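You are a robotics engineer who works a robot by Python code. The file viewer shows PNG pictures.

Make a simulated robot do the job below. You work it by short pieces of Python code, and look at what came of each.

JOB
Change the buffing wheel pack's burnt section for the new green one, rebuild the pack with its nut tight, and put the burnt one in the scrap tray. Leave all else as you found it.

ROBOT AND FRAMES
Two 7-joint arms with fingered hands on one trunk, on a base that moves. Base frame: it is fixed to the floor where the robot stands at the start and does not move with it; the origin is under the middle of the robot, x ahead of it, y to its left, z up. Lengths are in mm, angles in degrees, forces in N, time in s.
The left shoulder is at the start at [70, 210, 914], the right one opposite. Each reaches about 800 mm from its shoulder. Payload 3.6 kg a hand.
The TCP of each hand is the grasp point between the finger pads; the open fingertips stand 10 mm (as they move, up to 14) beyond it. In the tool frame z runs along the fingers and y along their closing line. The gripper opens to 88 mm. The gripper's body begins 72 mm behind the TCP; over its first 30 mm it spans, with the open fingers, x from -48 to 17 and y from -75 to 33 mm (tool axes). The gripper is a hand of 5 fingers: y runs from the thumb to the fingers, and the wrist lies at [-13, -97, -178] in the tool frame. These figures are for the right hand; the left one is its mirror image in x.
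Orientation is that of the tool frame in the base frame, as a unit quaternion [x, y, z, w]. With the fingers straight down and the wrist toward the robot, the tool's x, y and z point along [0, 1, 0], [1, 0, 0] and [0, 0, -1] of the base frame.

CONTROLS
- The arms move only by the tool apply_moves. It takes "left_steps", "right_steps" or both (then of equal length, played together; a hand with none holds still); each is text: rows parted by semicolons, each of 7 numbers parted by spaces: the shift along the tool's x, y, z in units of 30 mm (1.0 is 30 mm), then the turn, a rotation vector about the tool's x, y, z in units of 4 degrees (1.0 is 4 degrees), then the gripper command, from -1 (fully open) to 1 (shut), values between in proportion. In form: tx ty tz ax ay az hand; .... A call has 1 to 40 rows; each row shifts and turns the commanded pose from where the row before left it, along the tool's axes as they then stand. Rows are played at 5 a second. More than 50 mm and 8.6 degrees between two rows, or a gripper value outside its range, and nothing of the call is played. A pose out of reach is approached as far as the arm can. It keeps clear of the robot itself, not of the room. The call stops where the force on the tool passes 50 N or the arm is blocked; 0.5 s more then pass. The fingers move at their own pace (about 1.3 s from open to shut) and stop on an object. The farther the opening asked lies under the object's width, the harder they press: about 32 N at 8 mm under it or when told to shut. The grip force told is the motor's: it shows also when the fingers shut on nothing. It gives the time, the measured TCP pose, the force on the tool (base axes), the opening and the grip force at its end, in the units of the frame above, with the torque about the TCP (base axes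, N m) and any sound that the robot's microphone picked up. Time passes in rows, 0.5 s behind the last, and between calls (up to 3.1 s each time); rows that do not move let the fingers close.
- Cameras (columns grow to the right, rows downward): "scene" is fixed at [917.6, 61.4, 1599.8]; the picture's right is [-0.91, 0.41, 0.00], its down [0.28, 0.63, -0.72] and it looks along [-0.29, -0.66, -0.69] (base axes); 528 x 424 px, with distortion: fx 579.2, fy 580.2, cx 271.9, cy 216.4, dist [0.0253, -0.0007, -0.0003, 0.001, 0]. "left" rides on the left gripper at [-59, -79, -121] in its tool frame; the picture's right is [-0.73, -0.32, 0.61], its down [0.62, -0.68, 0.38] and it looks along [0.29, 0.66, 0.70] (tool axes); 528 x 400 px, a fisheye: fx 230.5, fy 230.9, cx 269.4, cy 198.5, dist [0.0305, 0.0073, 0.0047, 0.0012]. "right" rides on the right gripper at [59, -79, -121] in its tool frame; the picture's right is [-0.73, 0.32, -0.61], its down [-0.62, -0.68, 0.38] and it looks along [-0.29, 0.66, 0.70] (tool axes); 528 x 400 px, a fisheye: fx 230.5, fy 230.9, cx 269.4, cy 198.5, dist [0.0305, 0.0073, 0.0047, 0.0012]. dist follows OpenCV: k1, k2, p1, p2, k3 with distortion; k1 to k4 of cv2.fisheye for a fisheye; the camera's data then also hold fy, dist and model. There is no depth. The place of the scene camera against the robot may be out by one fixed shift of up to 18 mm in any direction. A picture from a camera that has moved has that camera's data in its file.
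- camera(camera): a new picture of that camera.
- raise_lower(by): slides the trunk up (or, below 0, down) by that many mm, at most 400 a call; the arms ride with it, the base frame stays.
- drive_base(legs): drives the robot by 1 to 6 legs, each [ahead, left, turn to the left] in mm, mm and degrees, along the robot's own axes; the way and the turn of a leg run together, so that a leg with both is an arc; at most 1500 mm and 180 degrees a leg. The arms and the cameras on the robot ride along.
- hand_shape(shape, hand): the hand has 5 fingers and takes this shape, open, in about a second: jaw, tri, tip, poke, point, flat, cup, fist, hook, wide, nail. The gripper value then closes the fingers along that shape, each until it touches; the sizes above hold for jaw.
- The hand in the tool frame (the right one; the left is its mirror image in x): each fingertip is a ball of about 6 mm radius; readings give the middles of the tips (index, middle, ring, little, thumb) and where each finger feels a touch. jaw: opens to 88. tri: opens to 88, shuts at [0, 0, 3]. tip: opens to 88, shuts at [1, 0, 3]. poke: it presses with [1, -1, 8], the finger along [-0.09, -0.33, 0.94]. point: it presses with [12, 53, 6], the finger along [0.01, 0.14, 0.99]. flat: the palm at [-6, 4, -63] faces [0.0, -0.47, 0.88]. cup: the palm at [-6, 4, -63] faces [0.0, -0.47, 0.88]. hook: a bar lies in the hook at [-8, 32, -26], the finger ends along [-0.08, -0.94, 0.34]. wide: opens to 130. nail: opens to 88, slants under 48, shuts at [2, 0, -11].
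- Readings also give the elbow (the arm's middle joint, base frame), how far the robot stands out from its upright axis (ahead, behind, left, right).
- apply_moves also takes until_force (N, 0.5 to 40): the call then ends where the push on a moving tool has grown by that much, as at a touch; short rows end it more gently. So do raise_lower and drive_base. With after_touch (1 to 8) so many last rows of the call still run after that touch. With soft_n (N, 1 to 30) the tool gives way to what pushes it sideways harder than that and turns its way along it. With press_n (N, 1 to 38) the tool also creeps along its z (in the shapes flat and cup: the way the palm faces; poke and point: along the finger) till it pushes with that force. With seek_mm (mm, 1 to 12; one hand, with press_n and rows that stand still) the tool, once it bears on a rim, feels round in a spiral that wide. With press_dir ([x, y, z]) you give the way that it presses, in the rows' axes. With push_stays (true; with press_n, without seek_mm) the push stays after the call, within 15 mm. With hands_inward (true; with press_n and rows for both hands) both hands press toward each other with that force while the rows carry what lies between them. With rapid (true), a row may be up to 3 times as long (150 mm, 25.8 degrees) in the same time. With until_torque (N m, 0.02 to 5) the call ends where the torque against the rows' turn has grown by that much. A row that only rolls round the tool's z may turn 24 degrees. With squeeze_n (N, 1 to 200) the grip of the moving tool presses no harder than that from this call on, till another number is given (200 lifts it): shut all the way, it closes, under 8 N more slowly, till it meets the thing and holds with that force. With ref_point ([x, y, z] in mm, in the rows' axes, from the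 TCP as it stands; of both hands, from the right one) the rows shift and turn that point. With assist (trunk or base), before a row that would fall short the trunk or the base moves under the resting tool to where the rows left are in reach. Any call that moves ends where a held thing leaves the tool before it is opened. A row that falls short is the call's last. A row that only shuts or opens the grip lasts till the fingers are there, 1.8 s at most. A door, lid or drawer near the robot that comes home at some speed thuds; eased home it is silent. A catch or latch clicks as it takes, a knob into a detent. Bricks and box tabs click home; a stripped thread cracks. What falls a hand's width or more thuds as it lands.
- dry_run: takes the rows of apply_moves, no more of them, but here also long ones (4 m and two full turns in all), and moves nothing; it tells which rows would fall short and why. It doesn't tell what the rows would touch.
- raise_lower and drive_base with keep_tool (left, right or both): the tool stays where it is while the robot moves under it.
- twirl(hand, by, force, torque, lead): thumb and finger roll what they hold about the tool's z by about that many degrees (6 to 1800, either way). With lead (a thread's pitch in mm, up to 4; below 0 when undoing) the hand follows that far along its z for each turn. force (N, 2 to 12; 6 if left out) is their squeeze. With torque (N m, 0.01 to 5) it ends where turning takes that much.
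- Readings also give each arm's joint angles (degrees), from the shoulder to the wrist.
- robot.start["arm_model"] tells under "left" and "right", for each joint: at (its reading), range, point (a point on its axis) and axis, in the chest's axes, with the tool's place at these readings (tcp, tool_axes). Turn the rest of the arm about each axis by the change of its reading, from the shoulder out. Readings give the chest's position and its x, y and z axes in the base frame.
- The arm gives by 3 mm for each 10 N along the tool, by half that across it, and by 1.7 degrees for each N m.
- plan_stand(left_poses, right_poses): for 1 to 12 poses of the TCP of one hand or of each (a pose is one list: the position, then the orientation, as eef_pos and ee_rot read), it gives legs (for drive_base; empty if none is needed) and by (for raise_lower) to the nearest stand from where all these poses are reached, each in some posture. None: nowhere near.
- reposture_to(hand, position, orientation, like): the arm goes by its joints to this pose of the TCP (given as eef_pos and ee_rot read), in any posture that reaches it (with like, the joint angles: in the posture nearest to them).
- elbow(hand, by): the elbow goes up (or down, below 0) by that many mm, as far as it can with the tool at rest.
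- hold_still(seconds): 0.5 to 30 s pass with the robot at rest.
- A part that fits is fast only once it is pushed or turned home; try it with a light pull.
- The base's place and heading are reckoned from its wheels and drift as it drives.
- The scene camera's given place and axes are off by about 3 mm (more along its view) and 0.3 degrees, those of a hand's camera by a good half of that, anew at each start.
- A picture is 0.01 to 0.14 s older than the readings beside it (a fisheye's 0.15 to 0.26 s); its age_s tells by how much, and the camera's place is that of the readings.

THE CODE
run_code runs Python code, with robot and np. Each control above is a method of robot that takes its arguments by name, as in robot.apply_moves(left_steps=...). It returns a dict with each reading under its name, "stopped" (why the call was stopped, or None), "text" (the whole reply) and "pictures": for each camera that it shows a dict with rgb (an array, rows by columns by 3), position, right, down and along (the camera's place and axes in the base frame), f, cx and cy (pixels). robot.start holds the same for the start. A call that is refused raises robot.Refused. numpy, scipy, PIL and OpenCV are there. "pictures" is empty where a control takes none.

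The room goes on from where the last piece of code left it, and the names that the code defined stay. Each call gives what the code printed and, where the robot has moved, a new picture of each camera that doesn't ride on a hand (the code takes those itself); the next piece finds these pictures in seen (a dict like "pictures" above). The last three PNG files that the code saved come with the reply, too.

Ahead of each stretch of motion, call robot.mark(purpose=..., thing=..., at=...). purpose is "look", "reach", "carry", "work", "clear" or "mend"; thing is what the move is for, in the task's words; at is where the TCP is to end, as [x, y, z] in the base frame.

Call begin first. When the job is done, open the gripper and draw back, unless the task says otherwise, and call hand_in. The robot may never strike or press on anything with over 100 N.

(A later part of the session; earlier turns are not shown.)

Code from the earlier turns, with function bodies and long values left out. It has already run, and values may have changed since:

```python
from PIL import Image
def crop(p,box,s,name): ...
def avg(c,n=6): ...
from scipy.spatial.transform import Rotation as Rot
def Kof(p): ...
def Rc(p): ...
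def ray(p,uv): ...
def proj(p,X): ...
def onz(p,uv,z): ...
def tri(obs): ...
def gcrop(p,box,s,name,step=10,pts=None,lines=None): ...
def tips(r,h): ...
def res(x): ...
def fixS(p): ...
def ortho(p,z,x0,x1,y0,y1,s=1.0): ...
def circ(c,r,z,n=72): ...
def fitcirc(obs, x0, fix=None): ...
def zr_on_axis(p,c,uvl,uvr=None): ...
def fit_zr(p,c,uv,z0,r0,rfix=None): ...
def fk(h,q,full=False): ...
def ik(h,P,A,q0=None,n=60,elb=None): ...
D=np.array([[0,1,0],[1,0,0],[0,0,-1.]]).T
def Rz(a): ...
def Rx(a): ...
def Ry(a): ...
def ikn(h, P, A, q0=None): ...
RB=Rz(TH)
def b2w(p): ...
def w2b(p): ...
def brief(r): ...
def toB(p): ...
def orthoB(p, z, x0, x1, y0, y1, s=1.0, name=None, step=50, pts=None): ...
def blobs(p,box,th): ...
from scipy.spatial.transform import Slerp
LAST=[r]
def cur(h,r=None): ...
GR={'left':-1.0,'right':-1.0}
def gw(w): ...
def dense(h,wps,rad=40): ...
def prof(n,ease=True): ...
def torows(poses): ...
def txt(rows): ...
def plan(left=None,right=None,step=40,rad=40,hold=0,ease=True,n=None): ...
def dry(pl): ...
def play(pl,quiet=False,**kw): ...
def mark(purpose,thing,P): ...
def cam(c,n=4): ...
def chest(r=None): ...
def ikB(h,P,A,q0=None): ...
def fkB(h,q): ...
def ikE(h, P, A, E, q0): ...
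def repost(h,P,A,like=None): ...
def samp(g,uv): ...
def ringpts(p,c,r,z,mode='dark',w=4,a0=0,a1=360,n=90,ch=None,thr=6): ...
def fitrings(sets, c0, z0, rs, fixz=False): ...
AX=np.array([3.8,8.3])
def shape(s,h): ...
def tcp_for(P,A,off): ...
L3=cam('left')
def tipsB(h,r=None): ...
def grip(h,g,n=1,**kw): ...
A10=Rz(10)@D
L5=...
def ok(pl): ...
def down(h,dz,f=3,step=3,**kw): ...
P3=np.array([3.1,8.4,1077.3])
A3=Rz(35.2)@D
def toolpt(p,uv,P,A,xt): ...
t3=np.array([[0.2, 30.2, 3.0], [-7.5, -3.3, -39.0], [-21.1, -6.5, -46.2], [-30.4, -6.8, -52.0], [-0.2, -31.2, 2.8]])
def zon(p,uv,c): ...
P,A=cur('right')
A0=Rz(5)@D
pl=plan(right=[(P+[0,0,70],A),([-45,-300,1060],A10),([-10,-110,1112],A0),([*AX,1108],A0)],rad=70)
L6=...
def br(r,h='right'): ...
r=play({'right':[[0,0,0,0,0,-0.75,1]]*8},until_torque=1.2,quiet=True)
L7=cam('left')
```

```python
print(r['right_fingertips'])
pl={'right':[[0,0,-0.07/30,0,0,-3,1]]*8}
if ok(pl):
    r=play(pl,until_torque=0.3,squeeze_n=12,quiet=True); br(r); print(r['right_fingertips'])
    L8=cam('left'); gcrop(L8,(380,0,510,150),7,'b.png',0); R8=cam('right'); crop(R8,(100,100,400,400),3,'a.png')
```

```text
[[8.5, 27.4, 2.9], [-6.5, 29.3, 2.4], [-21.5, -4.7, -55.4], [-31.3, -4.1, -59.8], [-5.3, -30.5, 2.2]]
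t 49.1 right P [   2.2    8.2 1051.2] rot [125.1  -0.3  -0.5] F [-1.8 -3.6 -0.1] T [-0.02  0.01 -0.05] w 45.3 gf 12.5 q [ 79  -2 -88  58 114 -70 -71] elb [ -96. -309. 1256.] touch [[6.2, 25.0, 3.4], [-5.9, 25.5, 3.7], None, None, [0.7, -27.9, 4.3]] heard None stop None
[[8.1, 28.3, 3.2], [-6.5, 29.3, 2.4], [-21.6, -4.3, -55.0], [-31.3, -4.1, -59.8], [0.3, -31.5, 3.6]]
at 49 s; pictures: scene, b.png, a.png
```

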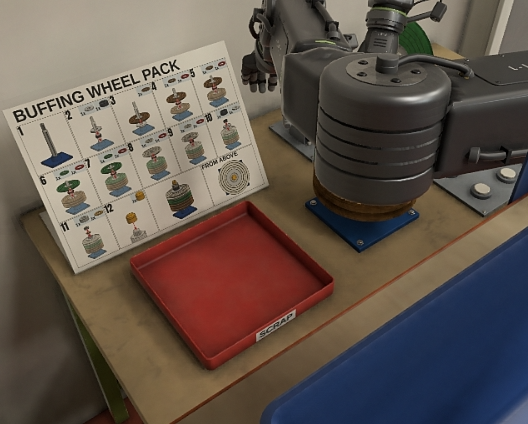

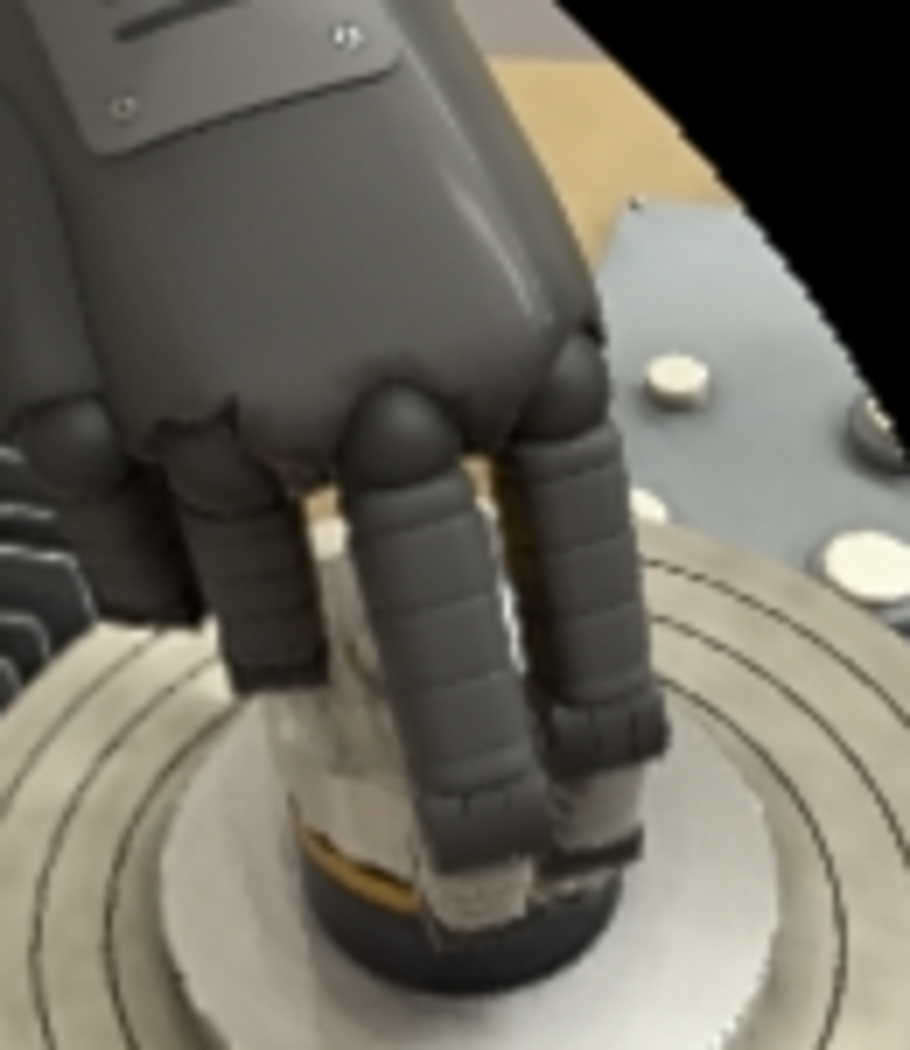

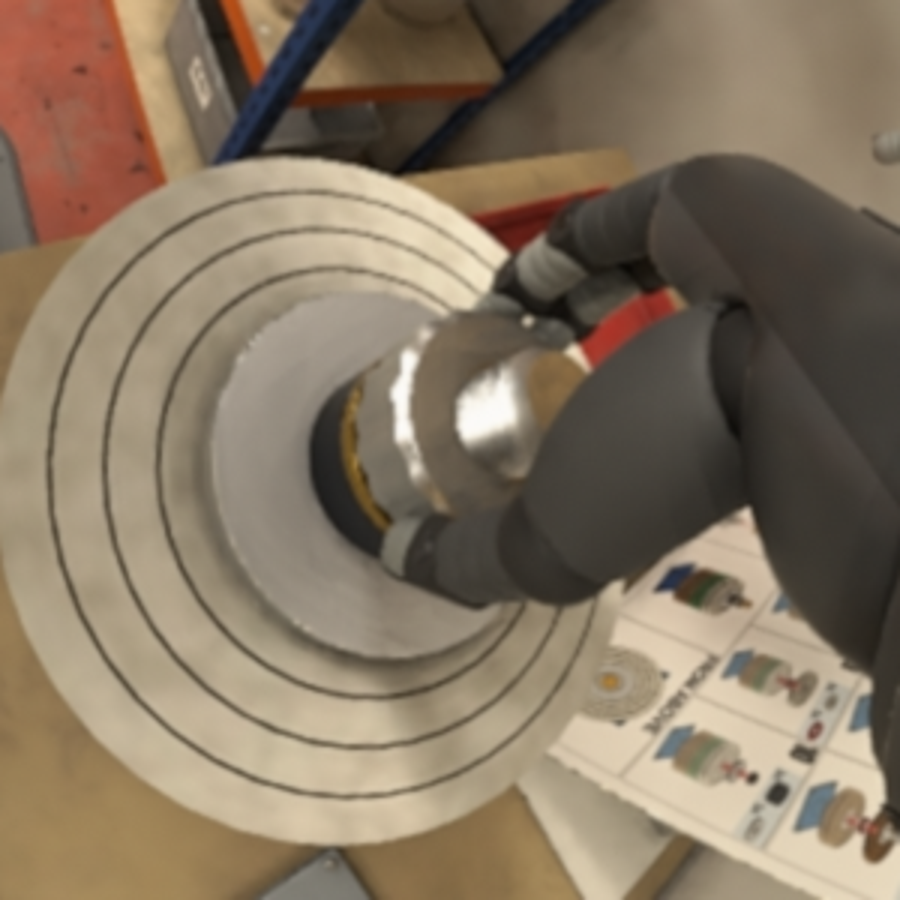

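```python
NUT={'turn':120.,'z':1051.}
def rollrows(deg,g,n,dz=0,d0=None):
    # deg>0: anticlockwise from above
    w=np.ones(n); w[0]=w[-1]=0.6; w/=w.sum()
    return [[0,0,-dz*k/30,0,0,-deg*k/4,g] for k in w]
def fixrow(h,P,A,g):
    P0,A0_=cur(h); return torows([(P0,A0_,g),(np.array(P,float),A,g)])[0]
GO=gw(66)
def back_stroke(yaw,z):
    P,A=cur('right'); y0=Rot.from_matrix(A@D.T).as_euler('ZYX',degrees=True)[0]
    rows=[[0]*6+[GO]]+rollrows(yaw-y0,GO,7,z-P[2])
    return play({'right':rows},quiet=True)
def turn_stroke(deg,dz,sq=10,**kw):
    rows=[[0]*6+[gw(30)]]+rollrows(deg,gw(30),7,dz)
    return play({'right':rows},quiet=True,squeeze_n=sq,**kw)
pics=[]
r=back_stroke(5,1051.5); br(r); pics.append(cam('left'))
for k in range(2):
    r=turn_stroke(120,0.8); br(r); NUT['turn']+=120
    r=back_stroke(5,1052.3+0.8*k); br(r); pics.append(cam('left'))
im=Image.new('RGB',(1400,800))
for i,p in enumerate([L6,pics[-1]]): im.paste(gcrop(p,(410,65,480,145),10,'t.png',10),(700*i,0))
im.save('a.png'); import os; os.remove('t.png')
```

```text
t 52.0 right P [   4.     9.3 1050.4] rot [ 5.2 -0.5  0.4] F [-0.2  0.2  0.2] T [-0.01 -0.01  0.  ] w 67.9 gf 0.1 q [  87   -4 -103   91   49  -80   99] elb [ -96. -302. 1291.] touch None heard None stop None
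t 54.8 right P [   2.7    7.5 1051.3] rot [125.2  -0.4  -0.1] F [-4.2 -3.5  0. ] T [-0.06 -0.03 -0.06] w 47.1 gf 10.4 q [ 79  -3 -88  57 114 -71 -71] elb [ -98. -309. 1253.] touch [[7.2, 24.1, 3.1], [-5.9, 25.2, 3.1], None, None, [1.9, -28.1, 3.3]] heard None stop None
t 58.3 right P [   3.4    8.6 1053.7] rot [ 5.  -0.3  0.5] F [0.1 0.4 0.2] T [-0.01  0.01 -0.01] w 67.1 gf 0.1 q [  89   -4 -103   91   50  -80   99] elb [ -95. -303. 1297.] touch None heard None stop None
t 61.1 right P [   1.9    7.4 1053.1] rot [124.8  -0.5  -0.3] F [-2.6 -3.9 -0.9] T [-0.05  0.02 -0.07] w 46.5 gf 10.4 q [ 79  -2 -88  58 114 -71 -70] elb [ -98. -308. 1253.] touch [[6.2, 25.2, 2.5], [-7.0, 24.8, 2.4], None, None, [2.2, -27.9, 3.0]] heard None stop None
t 64.5 right P [   3.2    8.7 1053.2] rot [ 5.2 -0.5  0.3] F [-0.3 -0.1  0.6] T [ 0.02 -0.02 -0.01] w 66.5 gf 0.0 q [  87   -4 -102   91   49  -82   98] elb [ -91. -304. 1292.] touch None heard None stop None
at 65 s; pictures: scene, a.png
```

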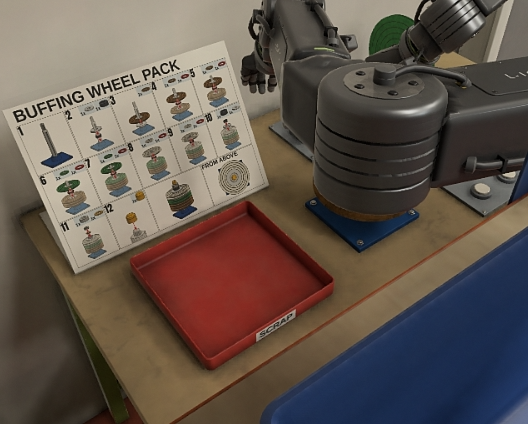

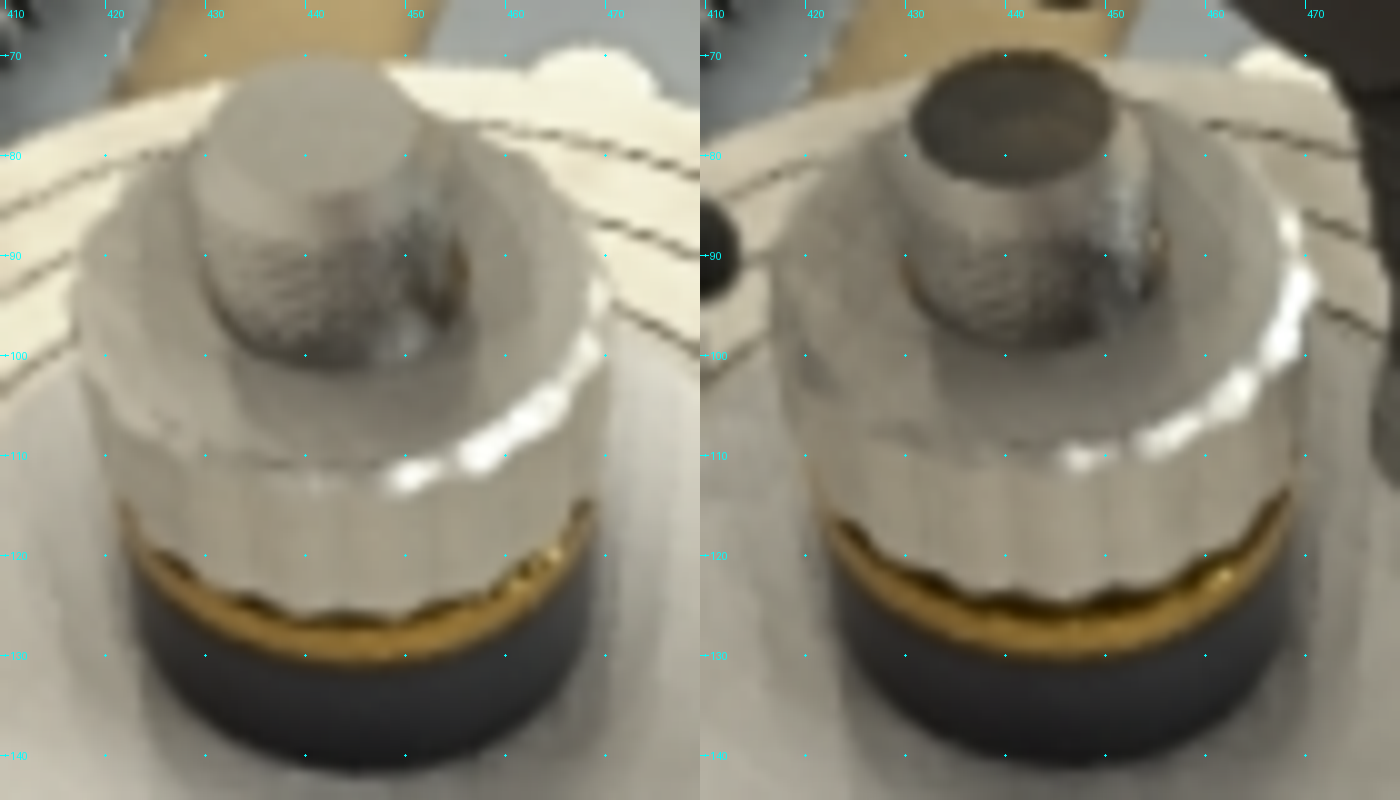

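```python
AXN=np.array([3.6,7.3]); GO=gw(63); GC=gw(34)
def yawof(A): return Rot.from_matrix(A@D.T).as_euler('ZYX',degrees=True)[0]
def seg(P0,A0_,P1,A1,g,n):
    w=np.ones(n); w[0]=w[-1]=0.6; s=np.r_[0,np.cumsum(w)]/w.sum(); sl=Slerp([0,1],Rot.from_matrix([A0_,A1]))
    return torows([(P0+(P1-P0)*k,sl(min(k,1)).as_matrix(),g) for k in s])
def cycle(y0,y1,z0,z1,first=False,sq=10,**kw):
    P,A=cur('right'); rows=[]
    Pa=np.array([*AXN,z0]); Pb=np.array([*AXN,z1])
    if not first:
        rows+=[[0]*6+[GO]]+rollrows(y0-yawof(A),GO,7)
        Aa=A@Rz(-(y0-yawof(A)))
    else: Aa=A
    rows+=torows([(P,Aa,GO),(Pa,Rz(y0)@D,GO)])
    rows+=[[0]*6+[GC]]+rollrows(y1-y0,GC,7,z1-z0)
    return play({'right':rows},quiet=True,squeeze_n=sq,**kw)
mark('work','nut',[*AXN,1065])
for k in range(4):
    z0=1051+NUT['turn']/120
    r=cycle(6,130,z0,z0+124/120+1.2,first=(k==0)); br(r); NUT['turn']+=124
    if r['stopped']: break
R9=cam('right'); crop(R9,(180,180,330,330),6,'a.png')
```

```text
t 67.5 right P [   3.6    7.2 1055.5] rot [129.6  -0.    0.6] F [-2.4 -2.3 -2.6] T [-0.01 -0.02 -0.04] w 46.6 gf 10.5 q [ 82  -5 -91  54 120 -74 -77] elb [ -97. -296. 1264.] touch [[6.0, 25.9, 3.6], [-5.5, 26.4, 4.2], None, None, [1.1, -26.6, 3.3]] heard None stop None
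t 73.4 right P [   2.8    7.4 1057.6] rot [130.1  -0.4  -0.2] F [-3.  -2.2 -1.4] T [ 0.02  0.04 -0.06] w 46.0 gf 10.1 q [ 81  -4 -91  54 120 -74 -77] elb [ -97. -299. 1265.] touch [[6.3, 24.6, 4.5], [-7.1, 24.4, 4.7], None, None, [1.4, -27.2, 1.9]] heard None stop None
t 79.2 right P [   3.1    7.9 1058.4] rot [130.    0.4  -0. ] F [-3.7  0.2 -3.9] T [-0.02  0.   -0.06] w 46.0 gf 10.0 q [ 82  -5 -90  54 118 -74 -76] elb [-100. -297. 1266.] touch [[7.9, 25.5, 3.1], [-6.6, 25.1, 3.4], None, None, [-0.1, -26.1, 1.9]] heard None stop None
t 85.8 right P [   6.1    6.1 1059.8] rot [130.1  -0.3  -0. ] F [-2.5  0.2 -3.8] T [ 0.02  0.01 -0.07] w 47.1 gf 10.2 q [ 82  -4 -90  54 119 -74 -77] elb [ -97. -298. 1266.] touch [[7.4, 27.1, 3.2], [-5.7, 27.4, 2.4], None, None, [1.3, -26.4, 2.8]] heard None stop None
at 86 s; pictures: scene, a.png
```

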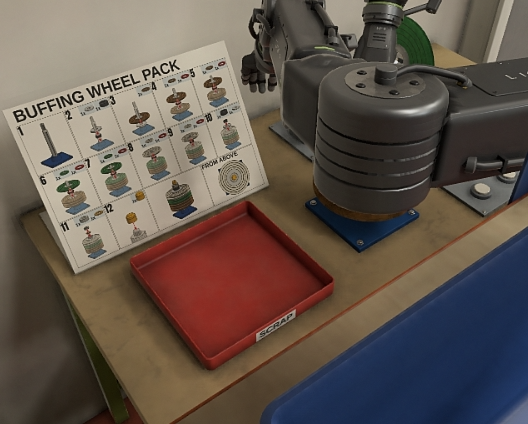

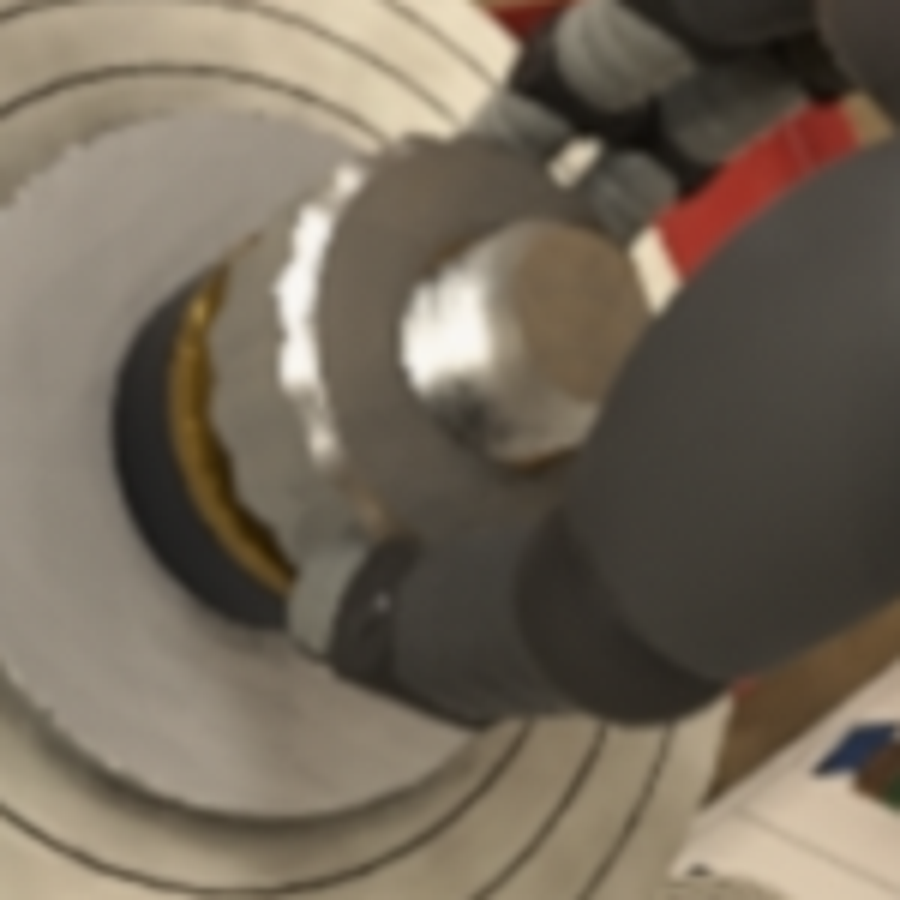

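```python
def cyc_rel(deg,dz_turn,dz_back,sq=10,**kw):
    rows=[[0]*6+[GO]]+rollrows(-deg,GO,7,dz_back)+[[0]*6+[GC]]+rollrows(deg,GC,7,dz_turn)
    return play({'right':rows},quiet=True,squeeze_n=sq,**kw)
for k in range(3):
    r=cyc_rel(124,124/120+1.2,-1.2+(0.8 if k==0 else 0)); br(r); NUT['turn']+=124
    if r['stopped'] or r['right_wrist_force'][2]>-1.0: break
print(NUT)
R9=cam('right'); crop(R9,(180,180,330,330),6,'a.png')
```

```text
t 92.3 right P [   4.7    6.9 1062. ] rot [130.   -0.4  -0.1] F [-2.7  1.8 -1.5] T [ 0.02 -0.01 -0.03] w 46.4 gf 10.3 q [ 83  -4 -91  54 121 -74 -77] elb [ -94. -299. 1265.] touch [[7.2, 26.2, 4.3], [-6.8, 26.3, 4.6], None, None, [1.2, -27.6, 3.7]] heard None stop None
t 98.0 right P [   4.7    5.6 1062.6] rot [130.3  -0.   -0.1] F [-2.7  1.  -3.1] T [-0.    0.03 -0.05] w 46.4 gf 9.5 q [ 81  -5 -88  54 117 -76 -76] elb [ -97. -297. 1262.] touch [[7.0, 25.7, 2.9], [-7.4, 26.0, 3.1], None, None, [1.0, -26.2, 2.4]] heard None stop None
t 104.4 right P [   3.4    7.8 1063.1] rot [130.2  -0.2  -0.2] F [-3.4  2.  -2.5] T [ 0.02  0.01 -0.05] w 45.8 gf 10.3 q [ 83  -4 -91  55 121 -74 -77] elb [ -98. -299. 1270.] touch [[7.0, 26.0, 2.9], [-6.9, 26.8, 3.8], None, None, [0.6, -26.9, 2.2]] heard None stop None
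{'turn': 1228.0, 'z': 1051.0}
at 104 s; pictures: scene, a.png
```

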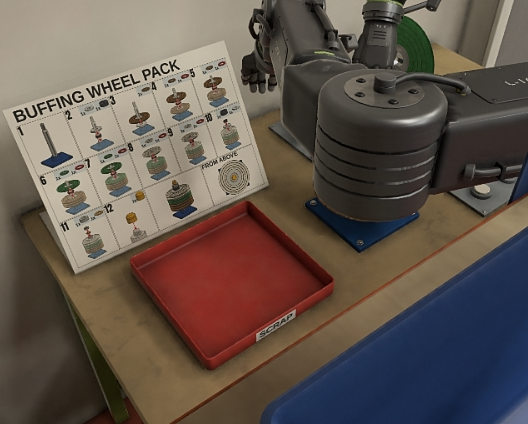

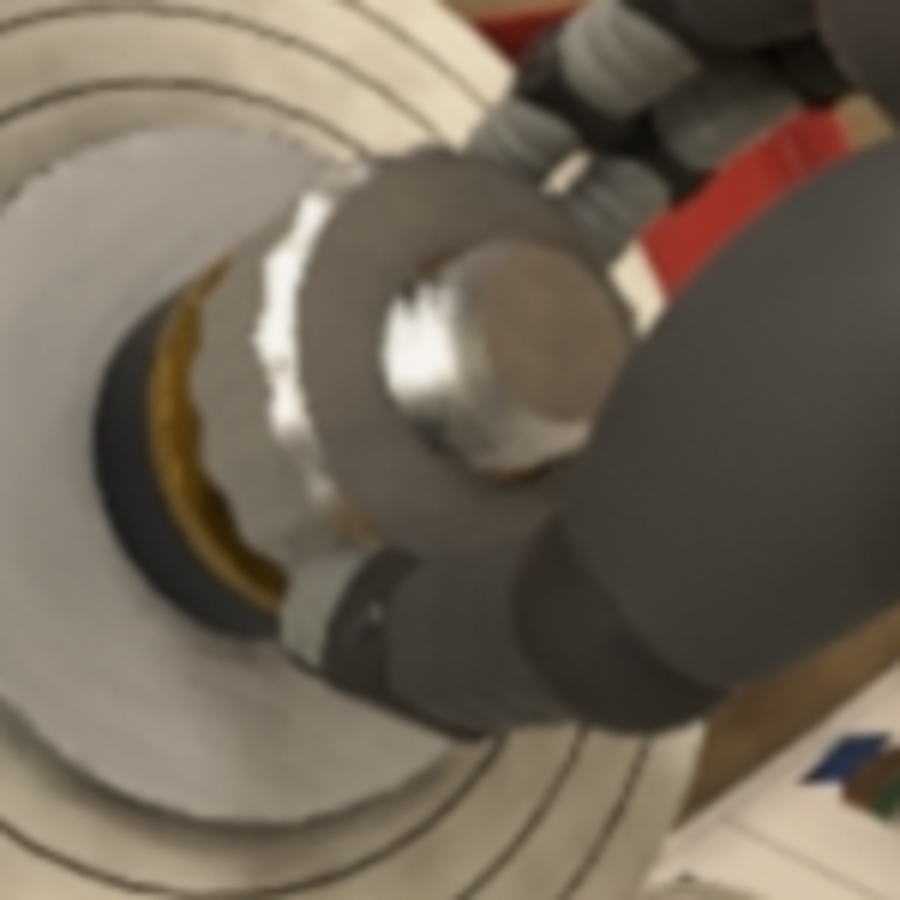

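```python
A40=Rz(40)@D
mark('reach','nut',[*AXN,1062])
grip('right',GO,quiet=True)
r=play(plan(right=[([*AXN,1100],A40,gw(70))],step=45),quiet=True); br(r)
L10=cam('left')
mod=[(25,1031),(25,1036),(26,1047),(26,1067),(12,1067),(9.5,1079)]
gcrop(L10,(405,55,485,145),10,'a.png',10); gcrop(L10,(405,55,485,145),10,'b.png',0,lines=[proj(L10,circ(AX,r_,z)) for r_,z in mod])
```

```text
t 110.1 right P [   5.3    6.8 1102.8] rot [40.1 -0.2  0.1] F [-0.3  0.3 -0.6] T [ 0.01  0.02 -0.02] w 69.0 gf 0.0 q [ 110    2 -115   97   69  -44   71] elb [-106. -333. 1398.] touch None heard None stop None
at 110 s; pictures: scene, a.png, b.png
```

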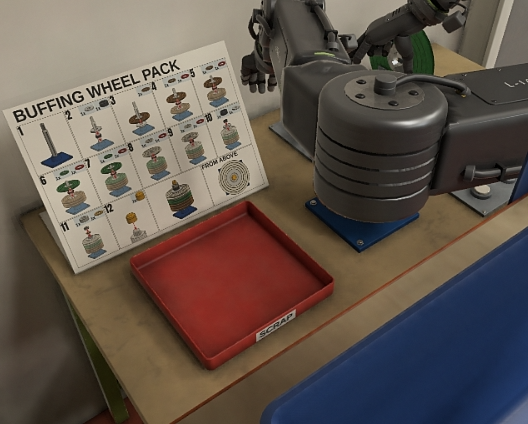

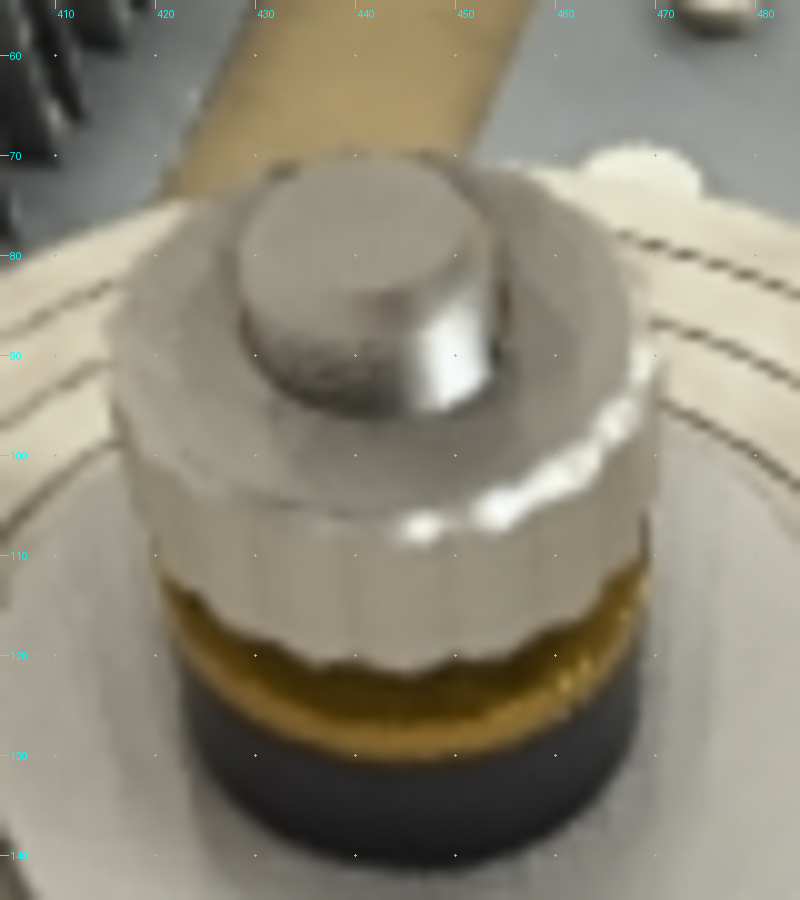

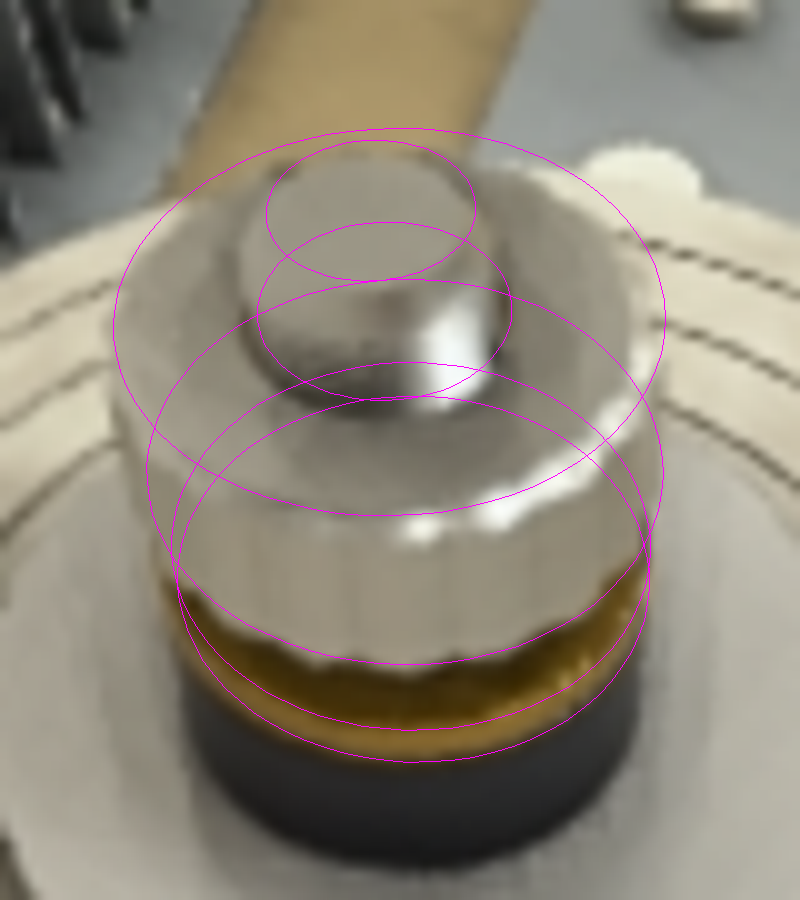

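```python
shape('tip','right')
AXN=np.array([3.7,7.5])
r=play(plan(right=[([*AXN,1072],A40,gw(64))],step=15),quiet=True)
r=play(plan(right=[([*AXN,1062],A40,gw(64))],step=4,ease=False),until_force=3,quiet=True); br(r)
mark('work','nut',[*AXN,1068])
r=robot.twirl(hand='right',by=-720,force=8,lead=-3); LAST[0]=r; br(r); print(r['text'].split('chest axes')[1])
L11=cam('left'); gcrop(L11,(380,0,510,150),7,'a.png',10)
```

```text
[[-0.1, 48.2, 2.0], [-6.5, -3.7, -36.0], [-20.5, -5.7, -47.1], [-30.0, -7.1, -52.0], [0.1, -50.1, 1.0]] 85.7
t 113.2 right P [   3.6    8.9 1062.7] rot [39.8  0.2 -0.1] F [ 0.2 -0.8 -0.6] T [ 0.01 -0.01  0.05] w 65.7 gf 0.0 q [ 102    1 -116   95   60  -46   74] elb [ -94. -328. 1364.] touch None heard None stop None
t 177.3 right P [   3.7    7.3 1065.3] rot [39.5  0.8  0.1] F [-0.  -0.  -0.6] T [-0.01 -0.03 -0.01] w 64.0 gf 0.1 q [  97    3 -110   95   60  -51   70] elb [ -89. -339. 1344.] touch None heard None stop None
: [[0.2317, -0.9728, -0.0027], [0.9728, 0.2317, -0.0017], [0.0023, -0.0022, 1.0]]
fingers rolled: -280.0
strokes: 6
at 177 s; pictures: scene, a.png
```

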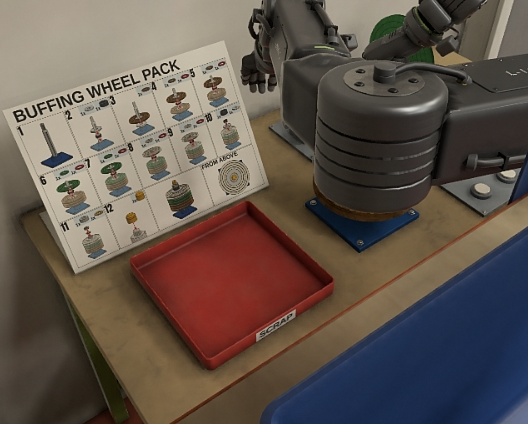

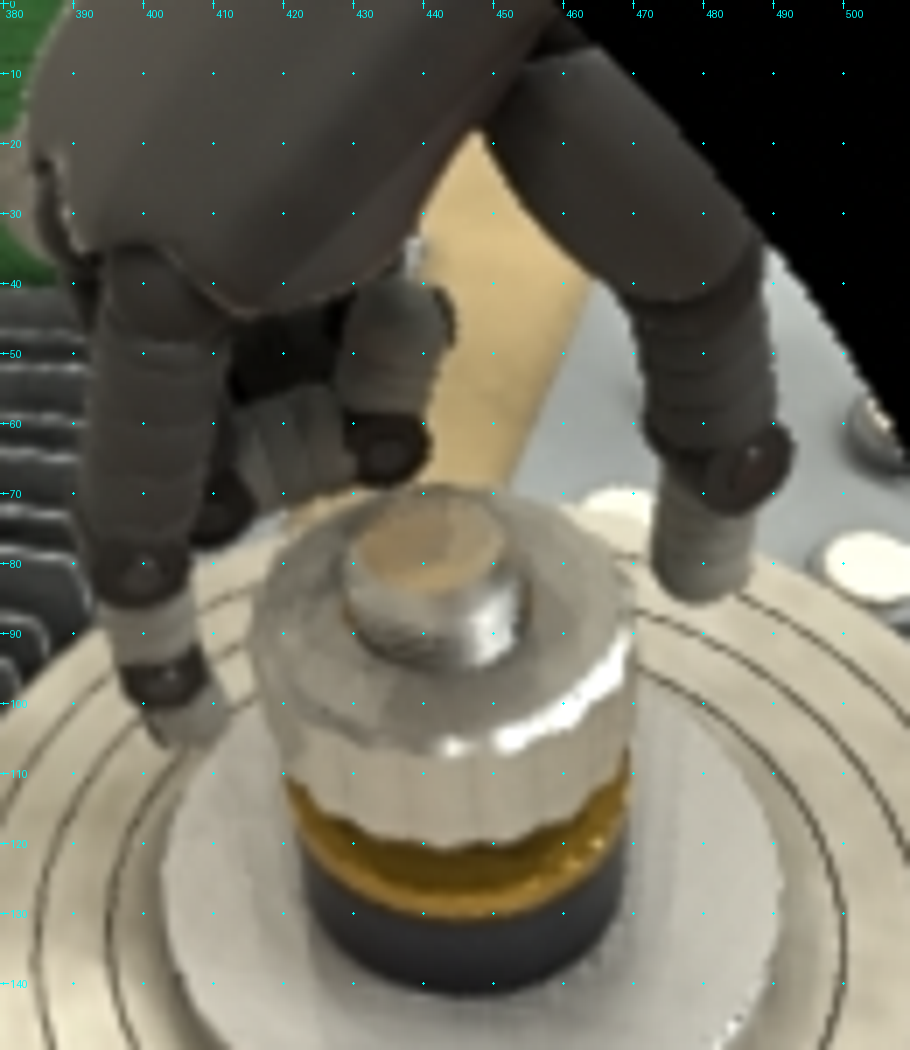

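```python
NUT['turn']+=280; GR['right']=gw(64)
PULL=2.0
def stroke_up(deg_back,deg,dz_back,sq=11):
    rows=([[0]*6+[GO]]+rollrows(-deg_back,GO,7,dz_back) if deg_back else [])+[[0]*6+[GC]]+rollrows(deg,GC,7,deg/120+PULL)
    return play({'right':rows},quiet=True,squeeze_n=sq)
def b2(r):
    print('t',r['time_s'],'turn',NUT['turn'],'P',w2b(r['right_eef_pos']).round(1),'yaw %.1f'%yawof(cur('right',r)[1]),'F',(np.array(r['right_wrist_force'])@RB).round(1),'Tz',r['right_torque'][2],'w',r['right_grip_width'],[t for t in r.get('right_touch',[]) if t],r.get('heard'),r['stopped'])
mark('work','nut',[*AXN,1085])
r=stroke_up(0,90,0); NUT['turn']+=90; b2(r)
for k in range(5):
    if r['stopped'] or r['right_wrist_force'][2]>-3.0 or r.get('heard'): break
    r=stroke_up(124,124,-PULL); NUT['turn']+=124; b2(r)
L11=cam('left'); gcrop(L11,(380,0,510,150),7,'a.png',10)
```

```text
t 180.2 turn 1598.0 P [   3.2    8.  1067.4] yaw 129.7 F [-0.5  0.1 -2. ] Tz 0.0 w 47.7 [[-0.8, 25.5, 3.6], [-0.7, -26.9, 2.8]] None None
at 180 s; pictures: scene, a.png
```

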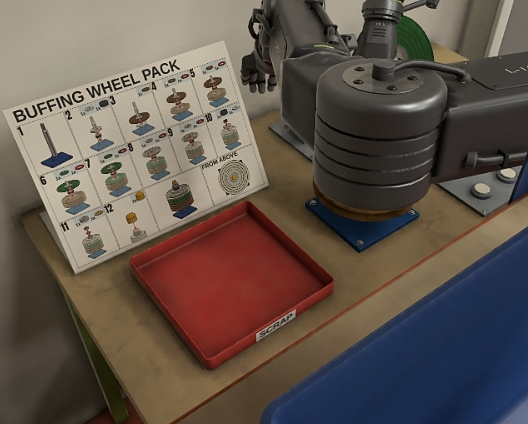

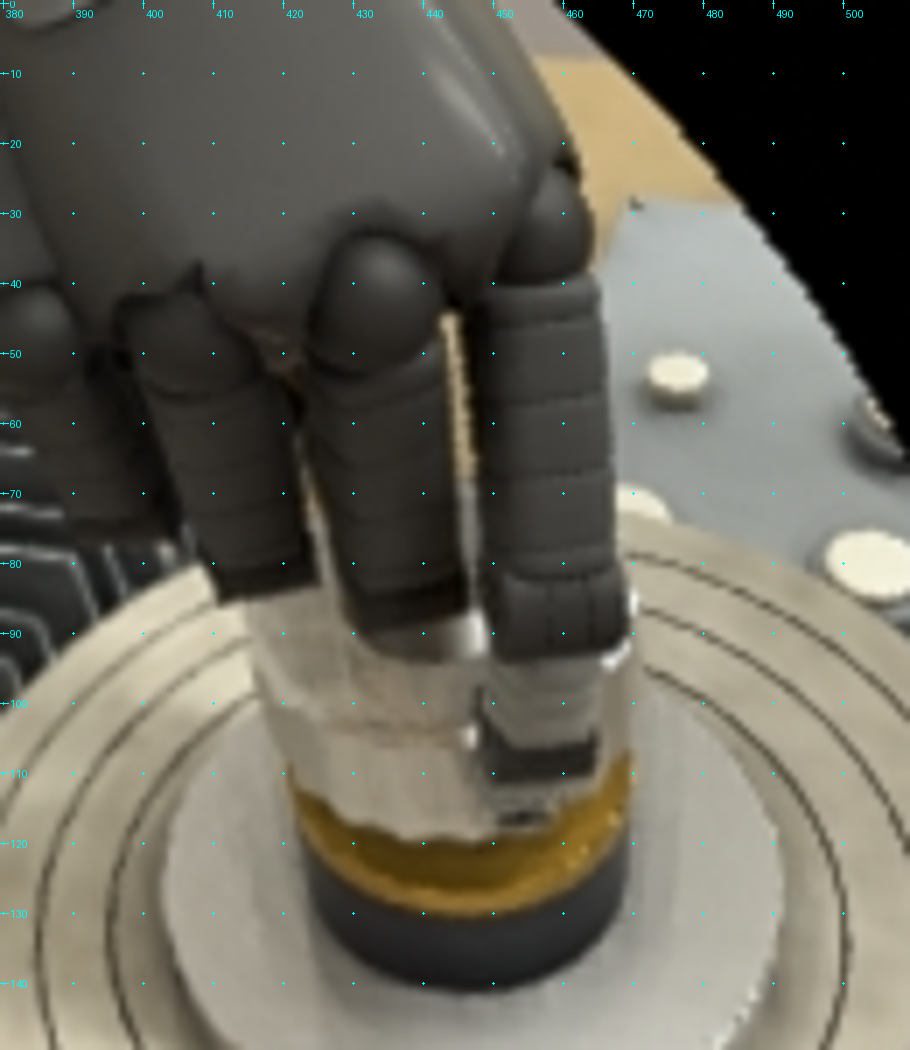

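```python
r=play({'right':[[0,0,-1.5/30,0,0,0,GC]]*4+[[0]*6+[GC]]*2},until_force=3.5,quiet=True); br(r)
L12=cam('left'); gcrop(L12,(380,0,510,150),7,'a.png',10)
```

```text
t 181.6 right P [   3.8    8.7 1073.4] rot [129.6  -0.4   1. ] F [-0.4 -0.4 -2.7] T [0.02 0.01 0.03] w 47.7 gf 10.8 q [ 82  -5 -89  54 119 -76 -76] elb [ -97. -294. 1272.] touch [[0.4, 25.8, 3.2], None, None, None, [1.3, -27.1, 3.1]] heard None stop None
at 182 s; pictures: scene, a.png
```

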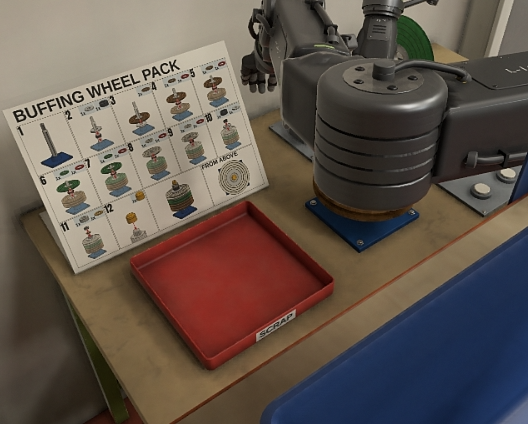

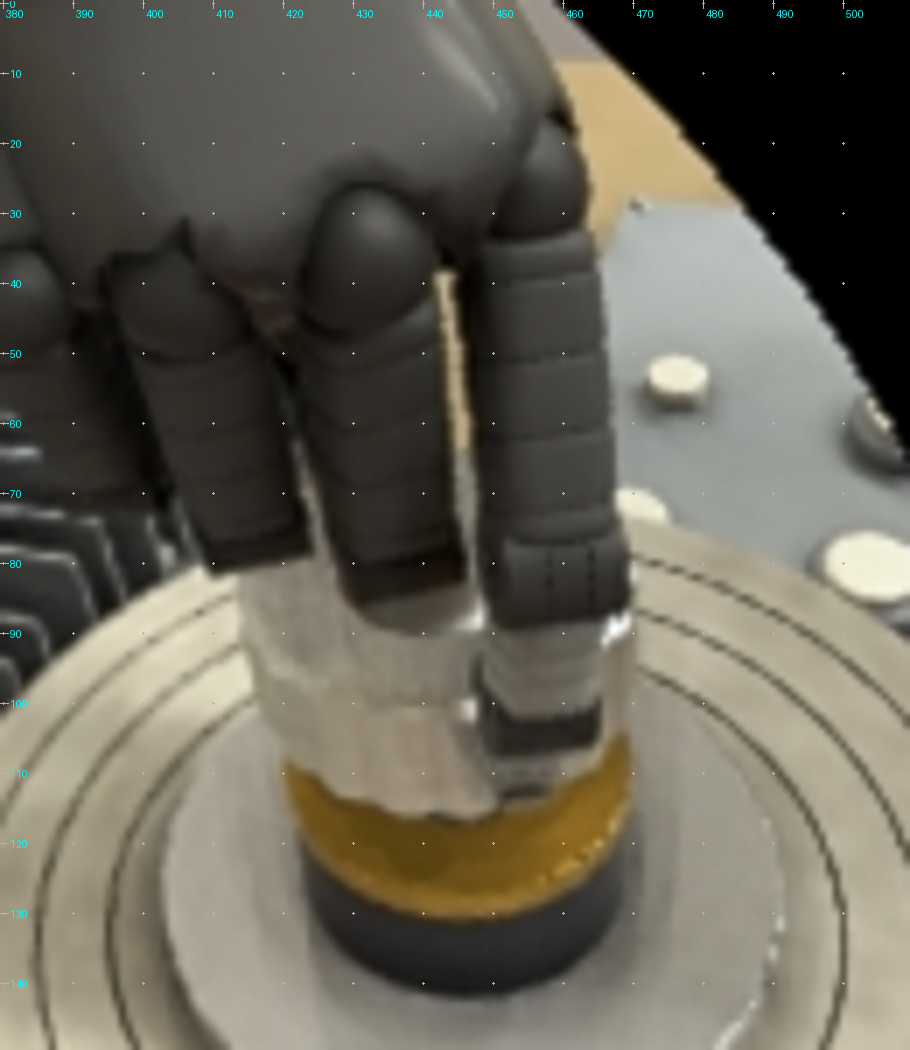

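```python
NUTP=np.array([60,-462.]); A20=Rz(20)@D
P,A=cur('right')
mark('carry','nut',[*NUTP,824])
r=play(plan(right=[([*P[:2],1108],A)],step=9),until_force=6,quiet=True); br(r)
pl=plan(right=[([10,-40,1116],Rz(105)@D),([30,-270,1080],Rz(50)@D),([*NUTP,930],A20),([*NUTP,834],A20)],rad=80,step=36)
if r['stopped'] is None and ok(pl):
    r=play(pl,quiet=True); br(r)
    r=down('right',18,f=3.5,quiet=True); br(r)
    R13=cam('right'); L13=cam('left'); crop(R13,(0,0,528,400),2.2,'a.png'); gcrop(L13,(380,40,510,170),7,'b.png',10)
```

```text
t 183.9 right P [   4.     7.3 1109.3] rot [129.6  -0.4   1. ] F [-0.5  0.2 -2.6] T [ 0.02  0.03 -0.02] w 48.2 gf 10.8 q [ 88  -4 -93  56 126 -75 -75] elb [ -92. -302. 1306.] touch [[1.0, 25.7, 3.8], None, None, None, [-0.2, -26.7, 2.8]] heard None stop None
t 190.1 right P [  60.9 -461.   833.4] rot [19.9 -0.3 -0.1] F [ 0.9 -0.2 -2.5] T [-0.01 -0.01  0.03] w 47.8 gf 11.1 q [  64   55 -112   79   42  -11   48] elb [-218. -589. 1218.] touch [[0.3, 26.5, 3.1], None, None, None, [1.5, -26.9, 2.5]] heard None stop None
t 191.5 right P [  61.2 -460.5  827.9] rot [19.9 -0.3 -0.1] F [ 0.3  0.2 -1.1] T [-0.04  0.02 -0.01] w 47.6 gf 11.2 q [  64   54 -112   78   42  -11   48] elb [-215. -586. 1213.] touch [[0.0, 26.0, 2.8], None, None, None, [0.9, -27.1, 3.5]] heard None stop stopped in row 4 (right hand): the force on the tool changed by as much as was asked; the commanded pose now lies on the row's line, as far along as the tool got
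at 191 s; pictures: scene, a.png, b.png
```

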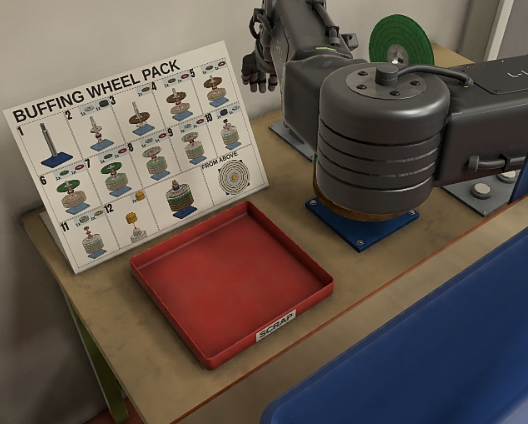

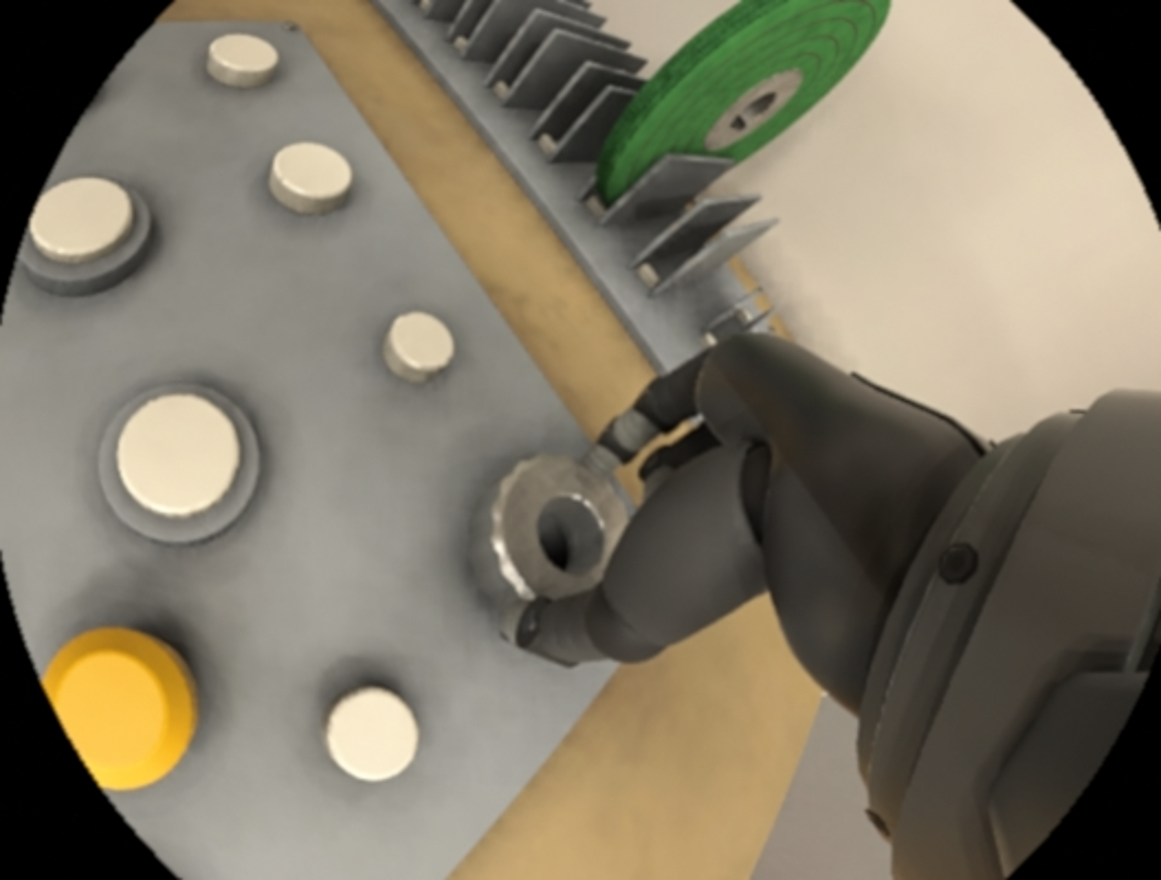

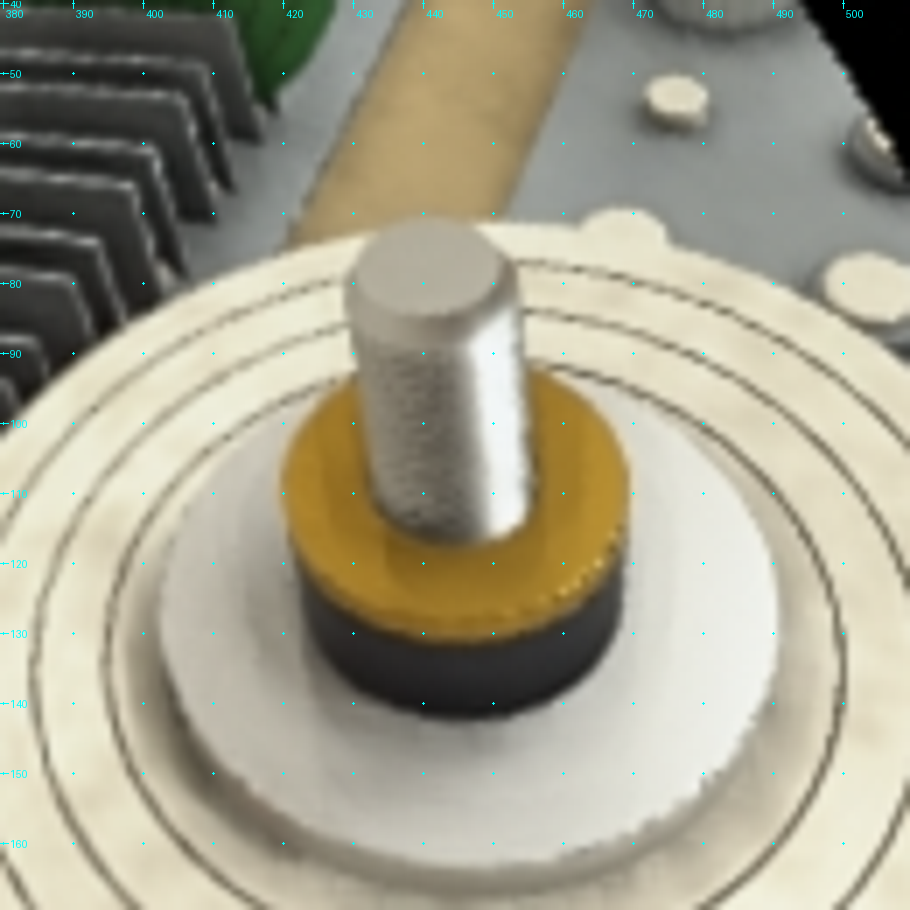

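```python
P,A=cur('right')
gcrop(R13,(205,190,305,300),9,'a.png',0,lines=[proj(R13,circ(P[:2]-[0.5,0],r_,z)) for r_,z in [(26,826),(12.3,826),(26,806)]])
mod=[(50,1003),(50,1011),(25,1011),(25,1031),(25,1034),(12,1034),(12,1074),(9.5,1079)]
gcrop(L13,(395,60,505,175),9,'b.png',0,lines=[proj(L13,circ(AX,r_,z)) for r_,z in mod])
sets=[(L13,k,ringpts(L13,AX,rr,1003)) for k,rr in enumerate([87,74,61])]; print(fitrings(sets,AX,1003,[87,74,61],True))
```

```text
(array([   4.57,    7.8 , 1003.  ,   86.85,   73.79,   60.88]), np.float64(0.21346102018726754))
at 191 s; pictures: a.png, b.png
```

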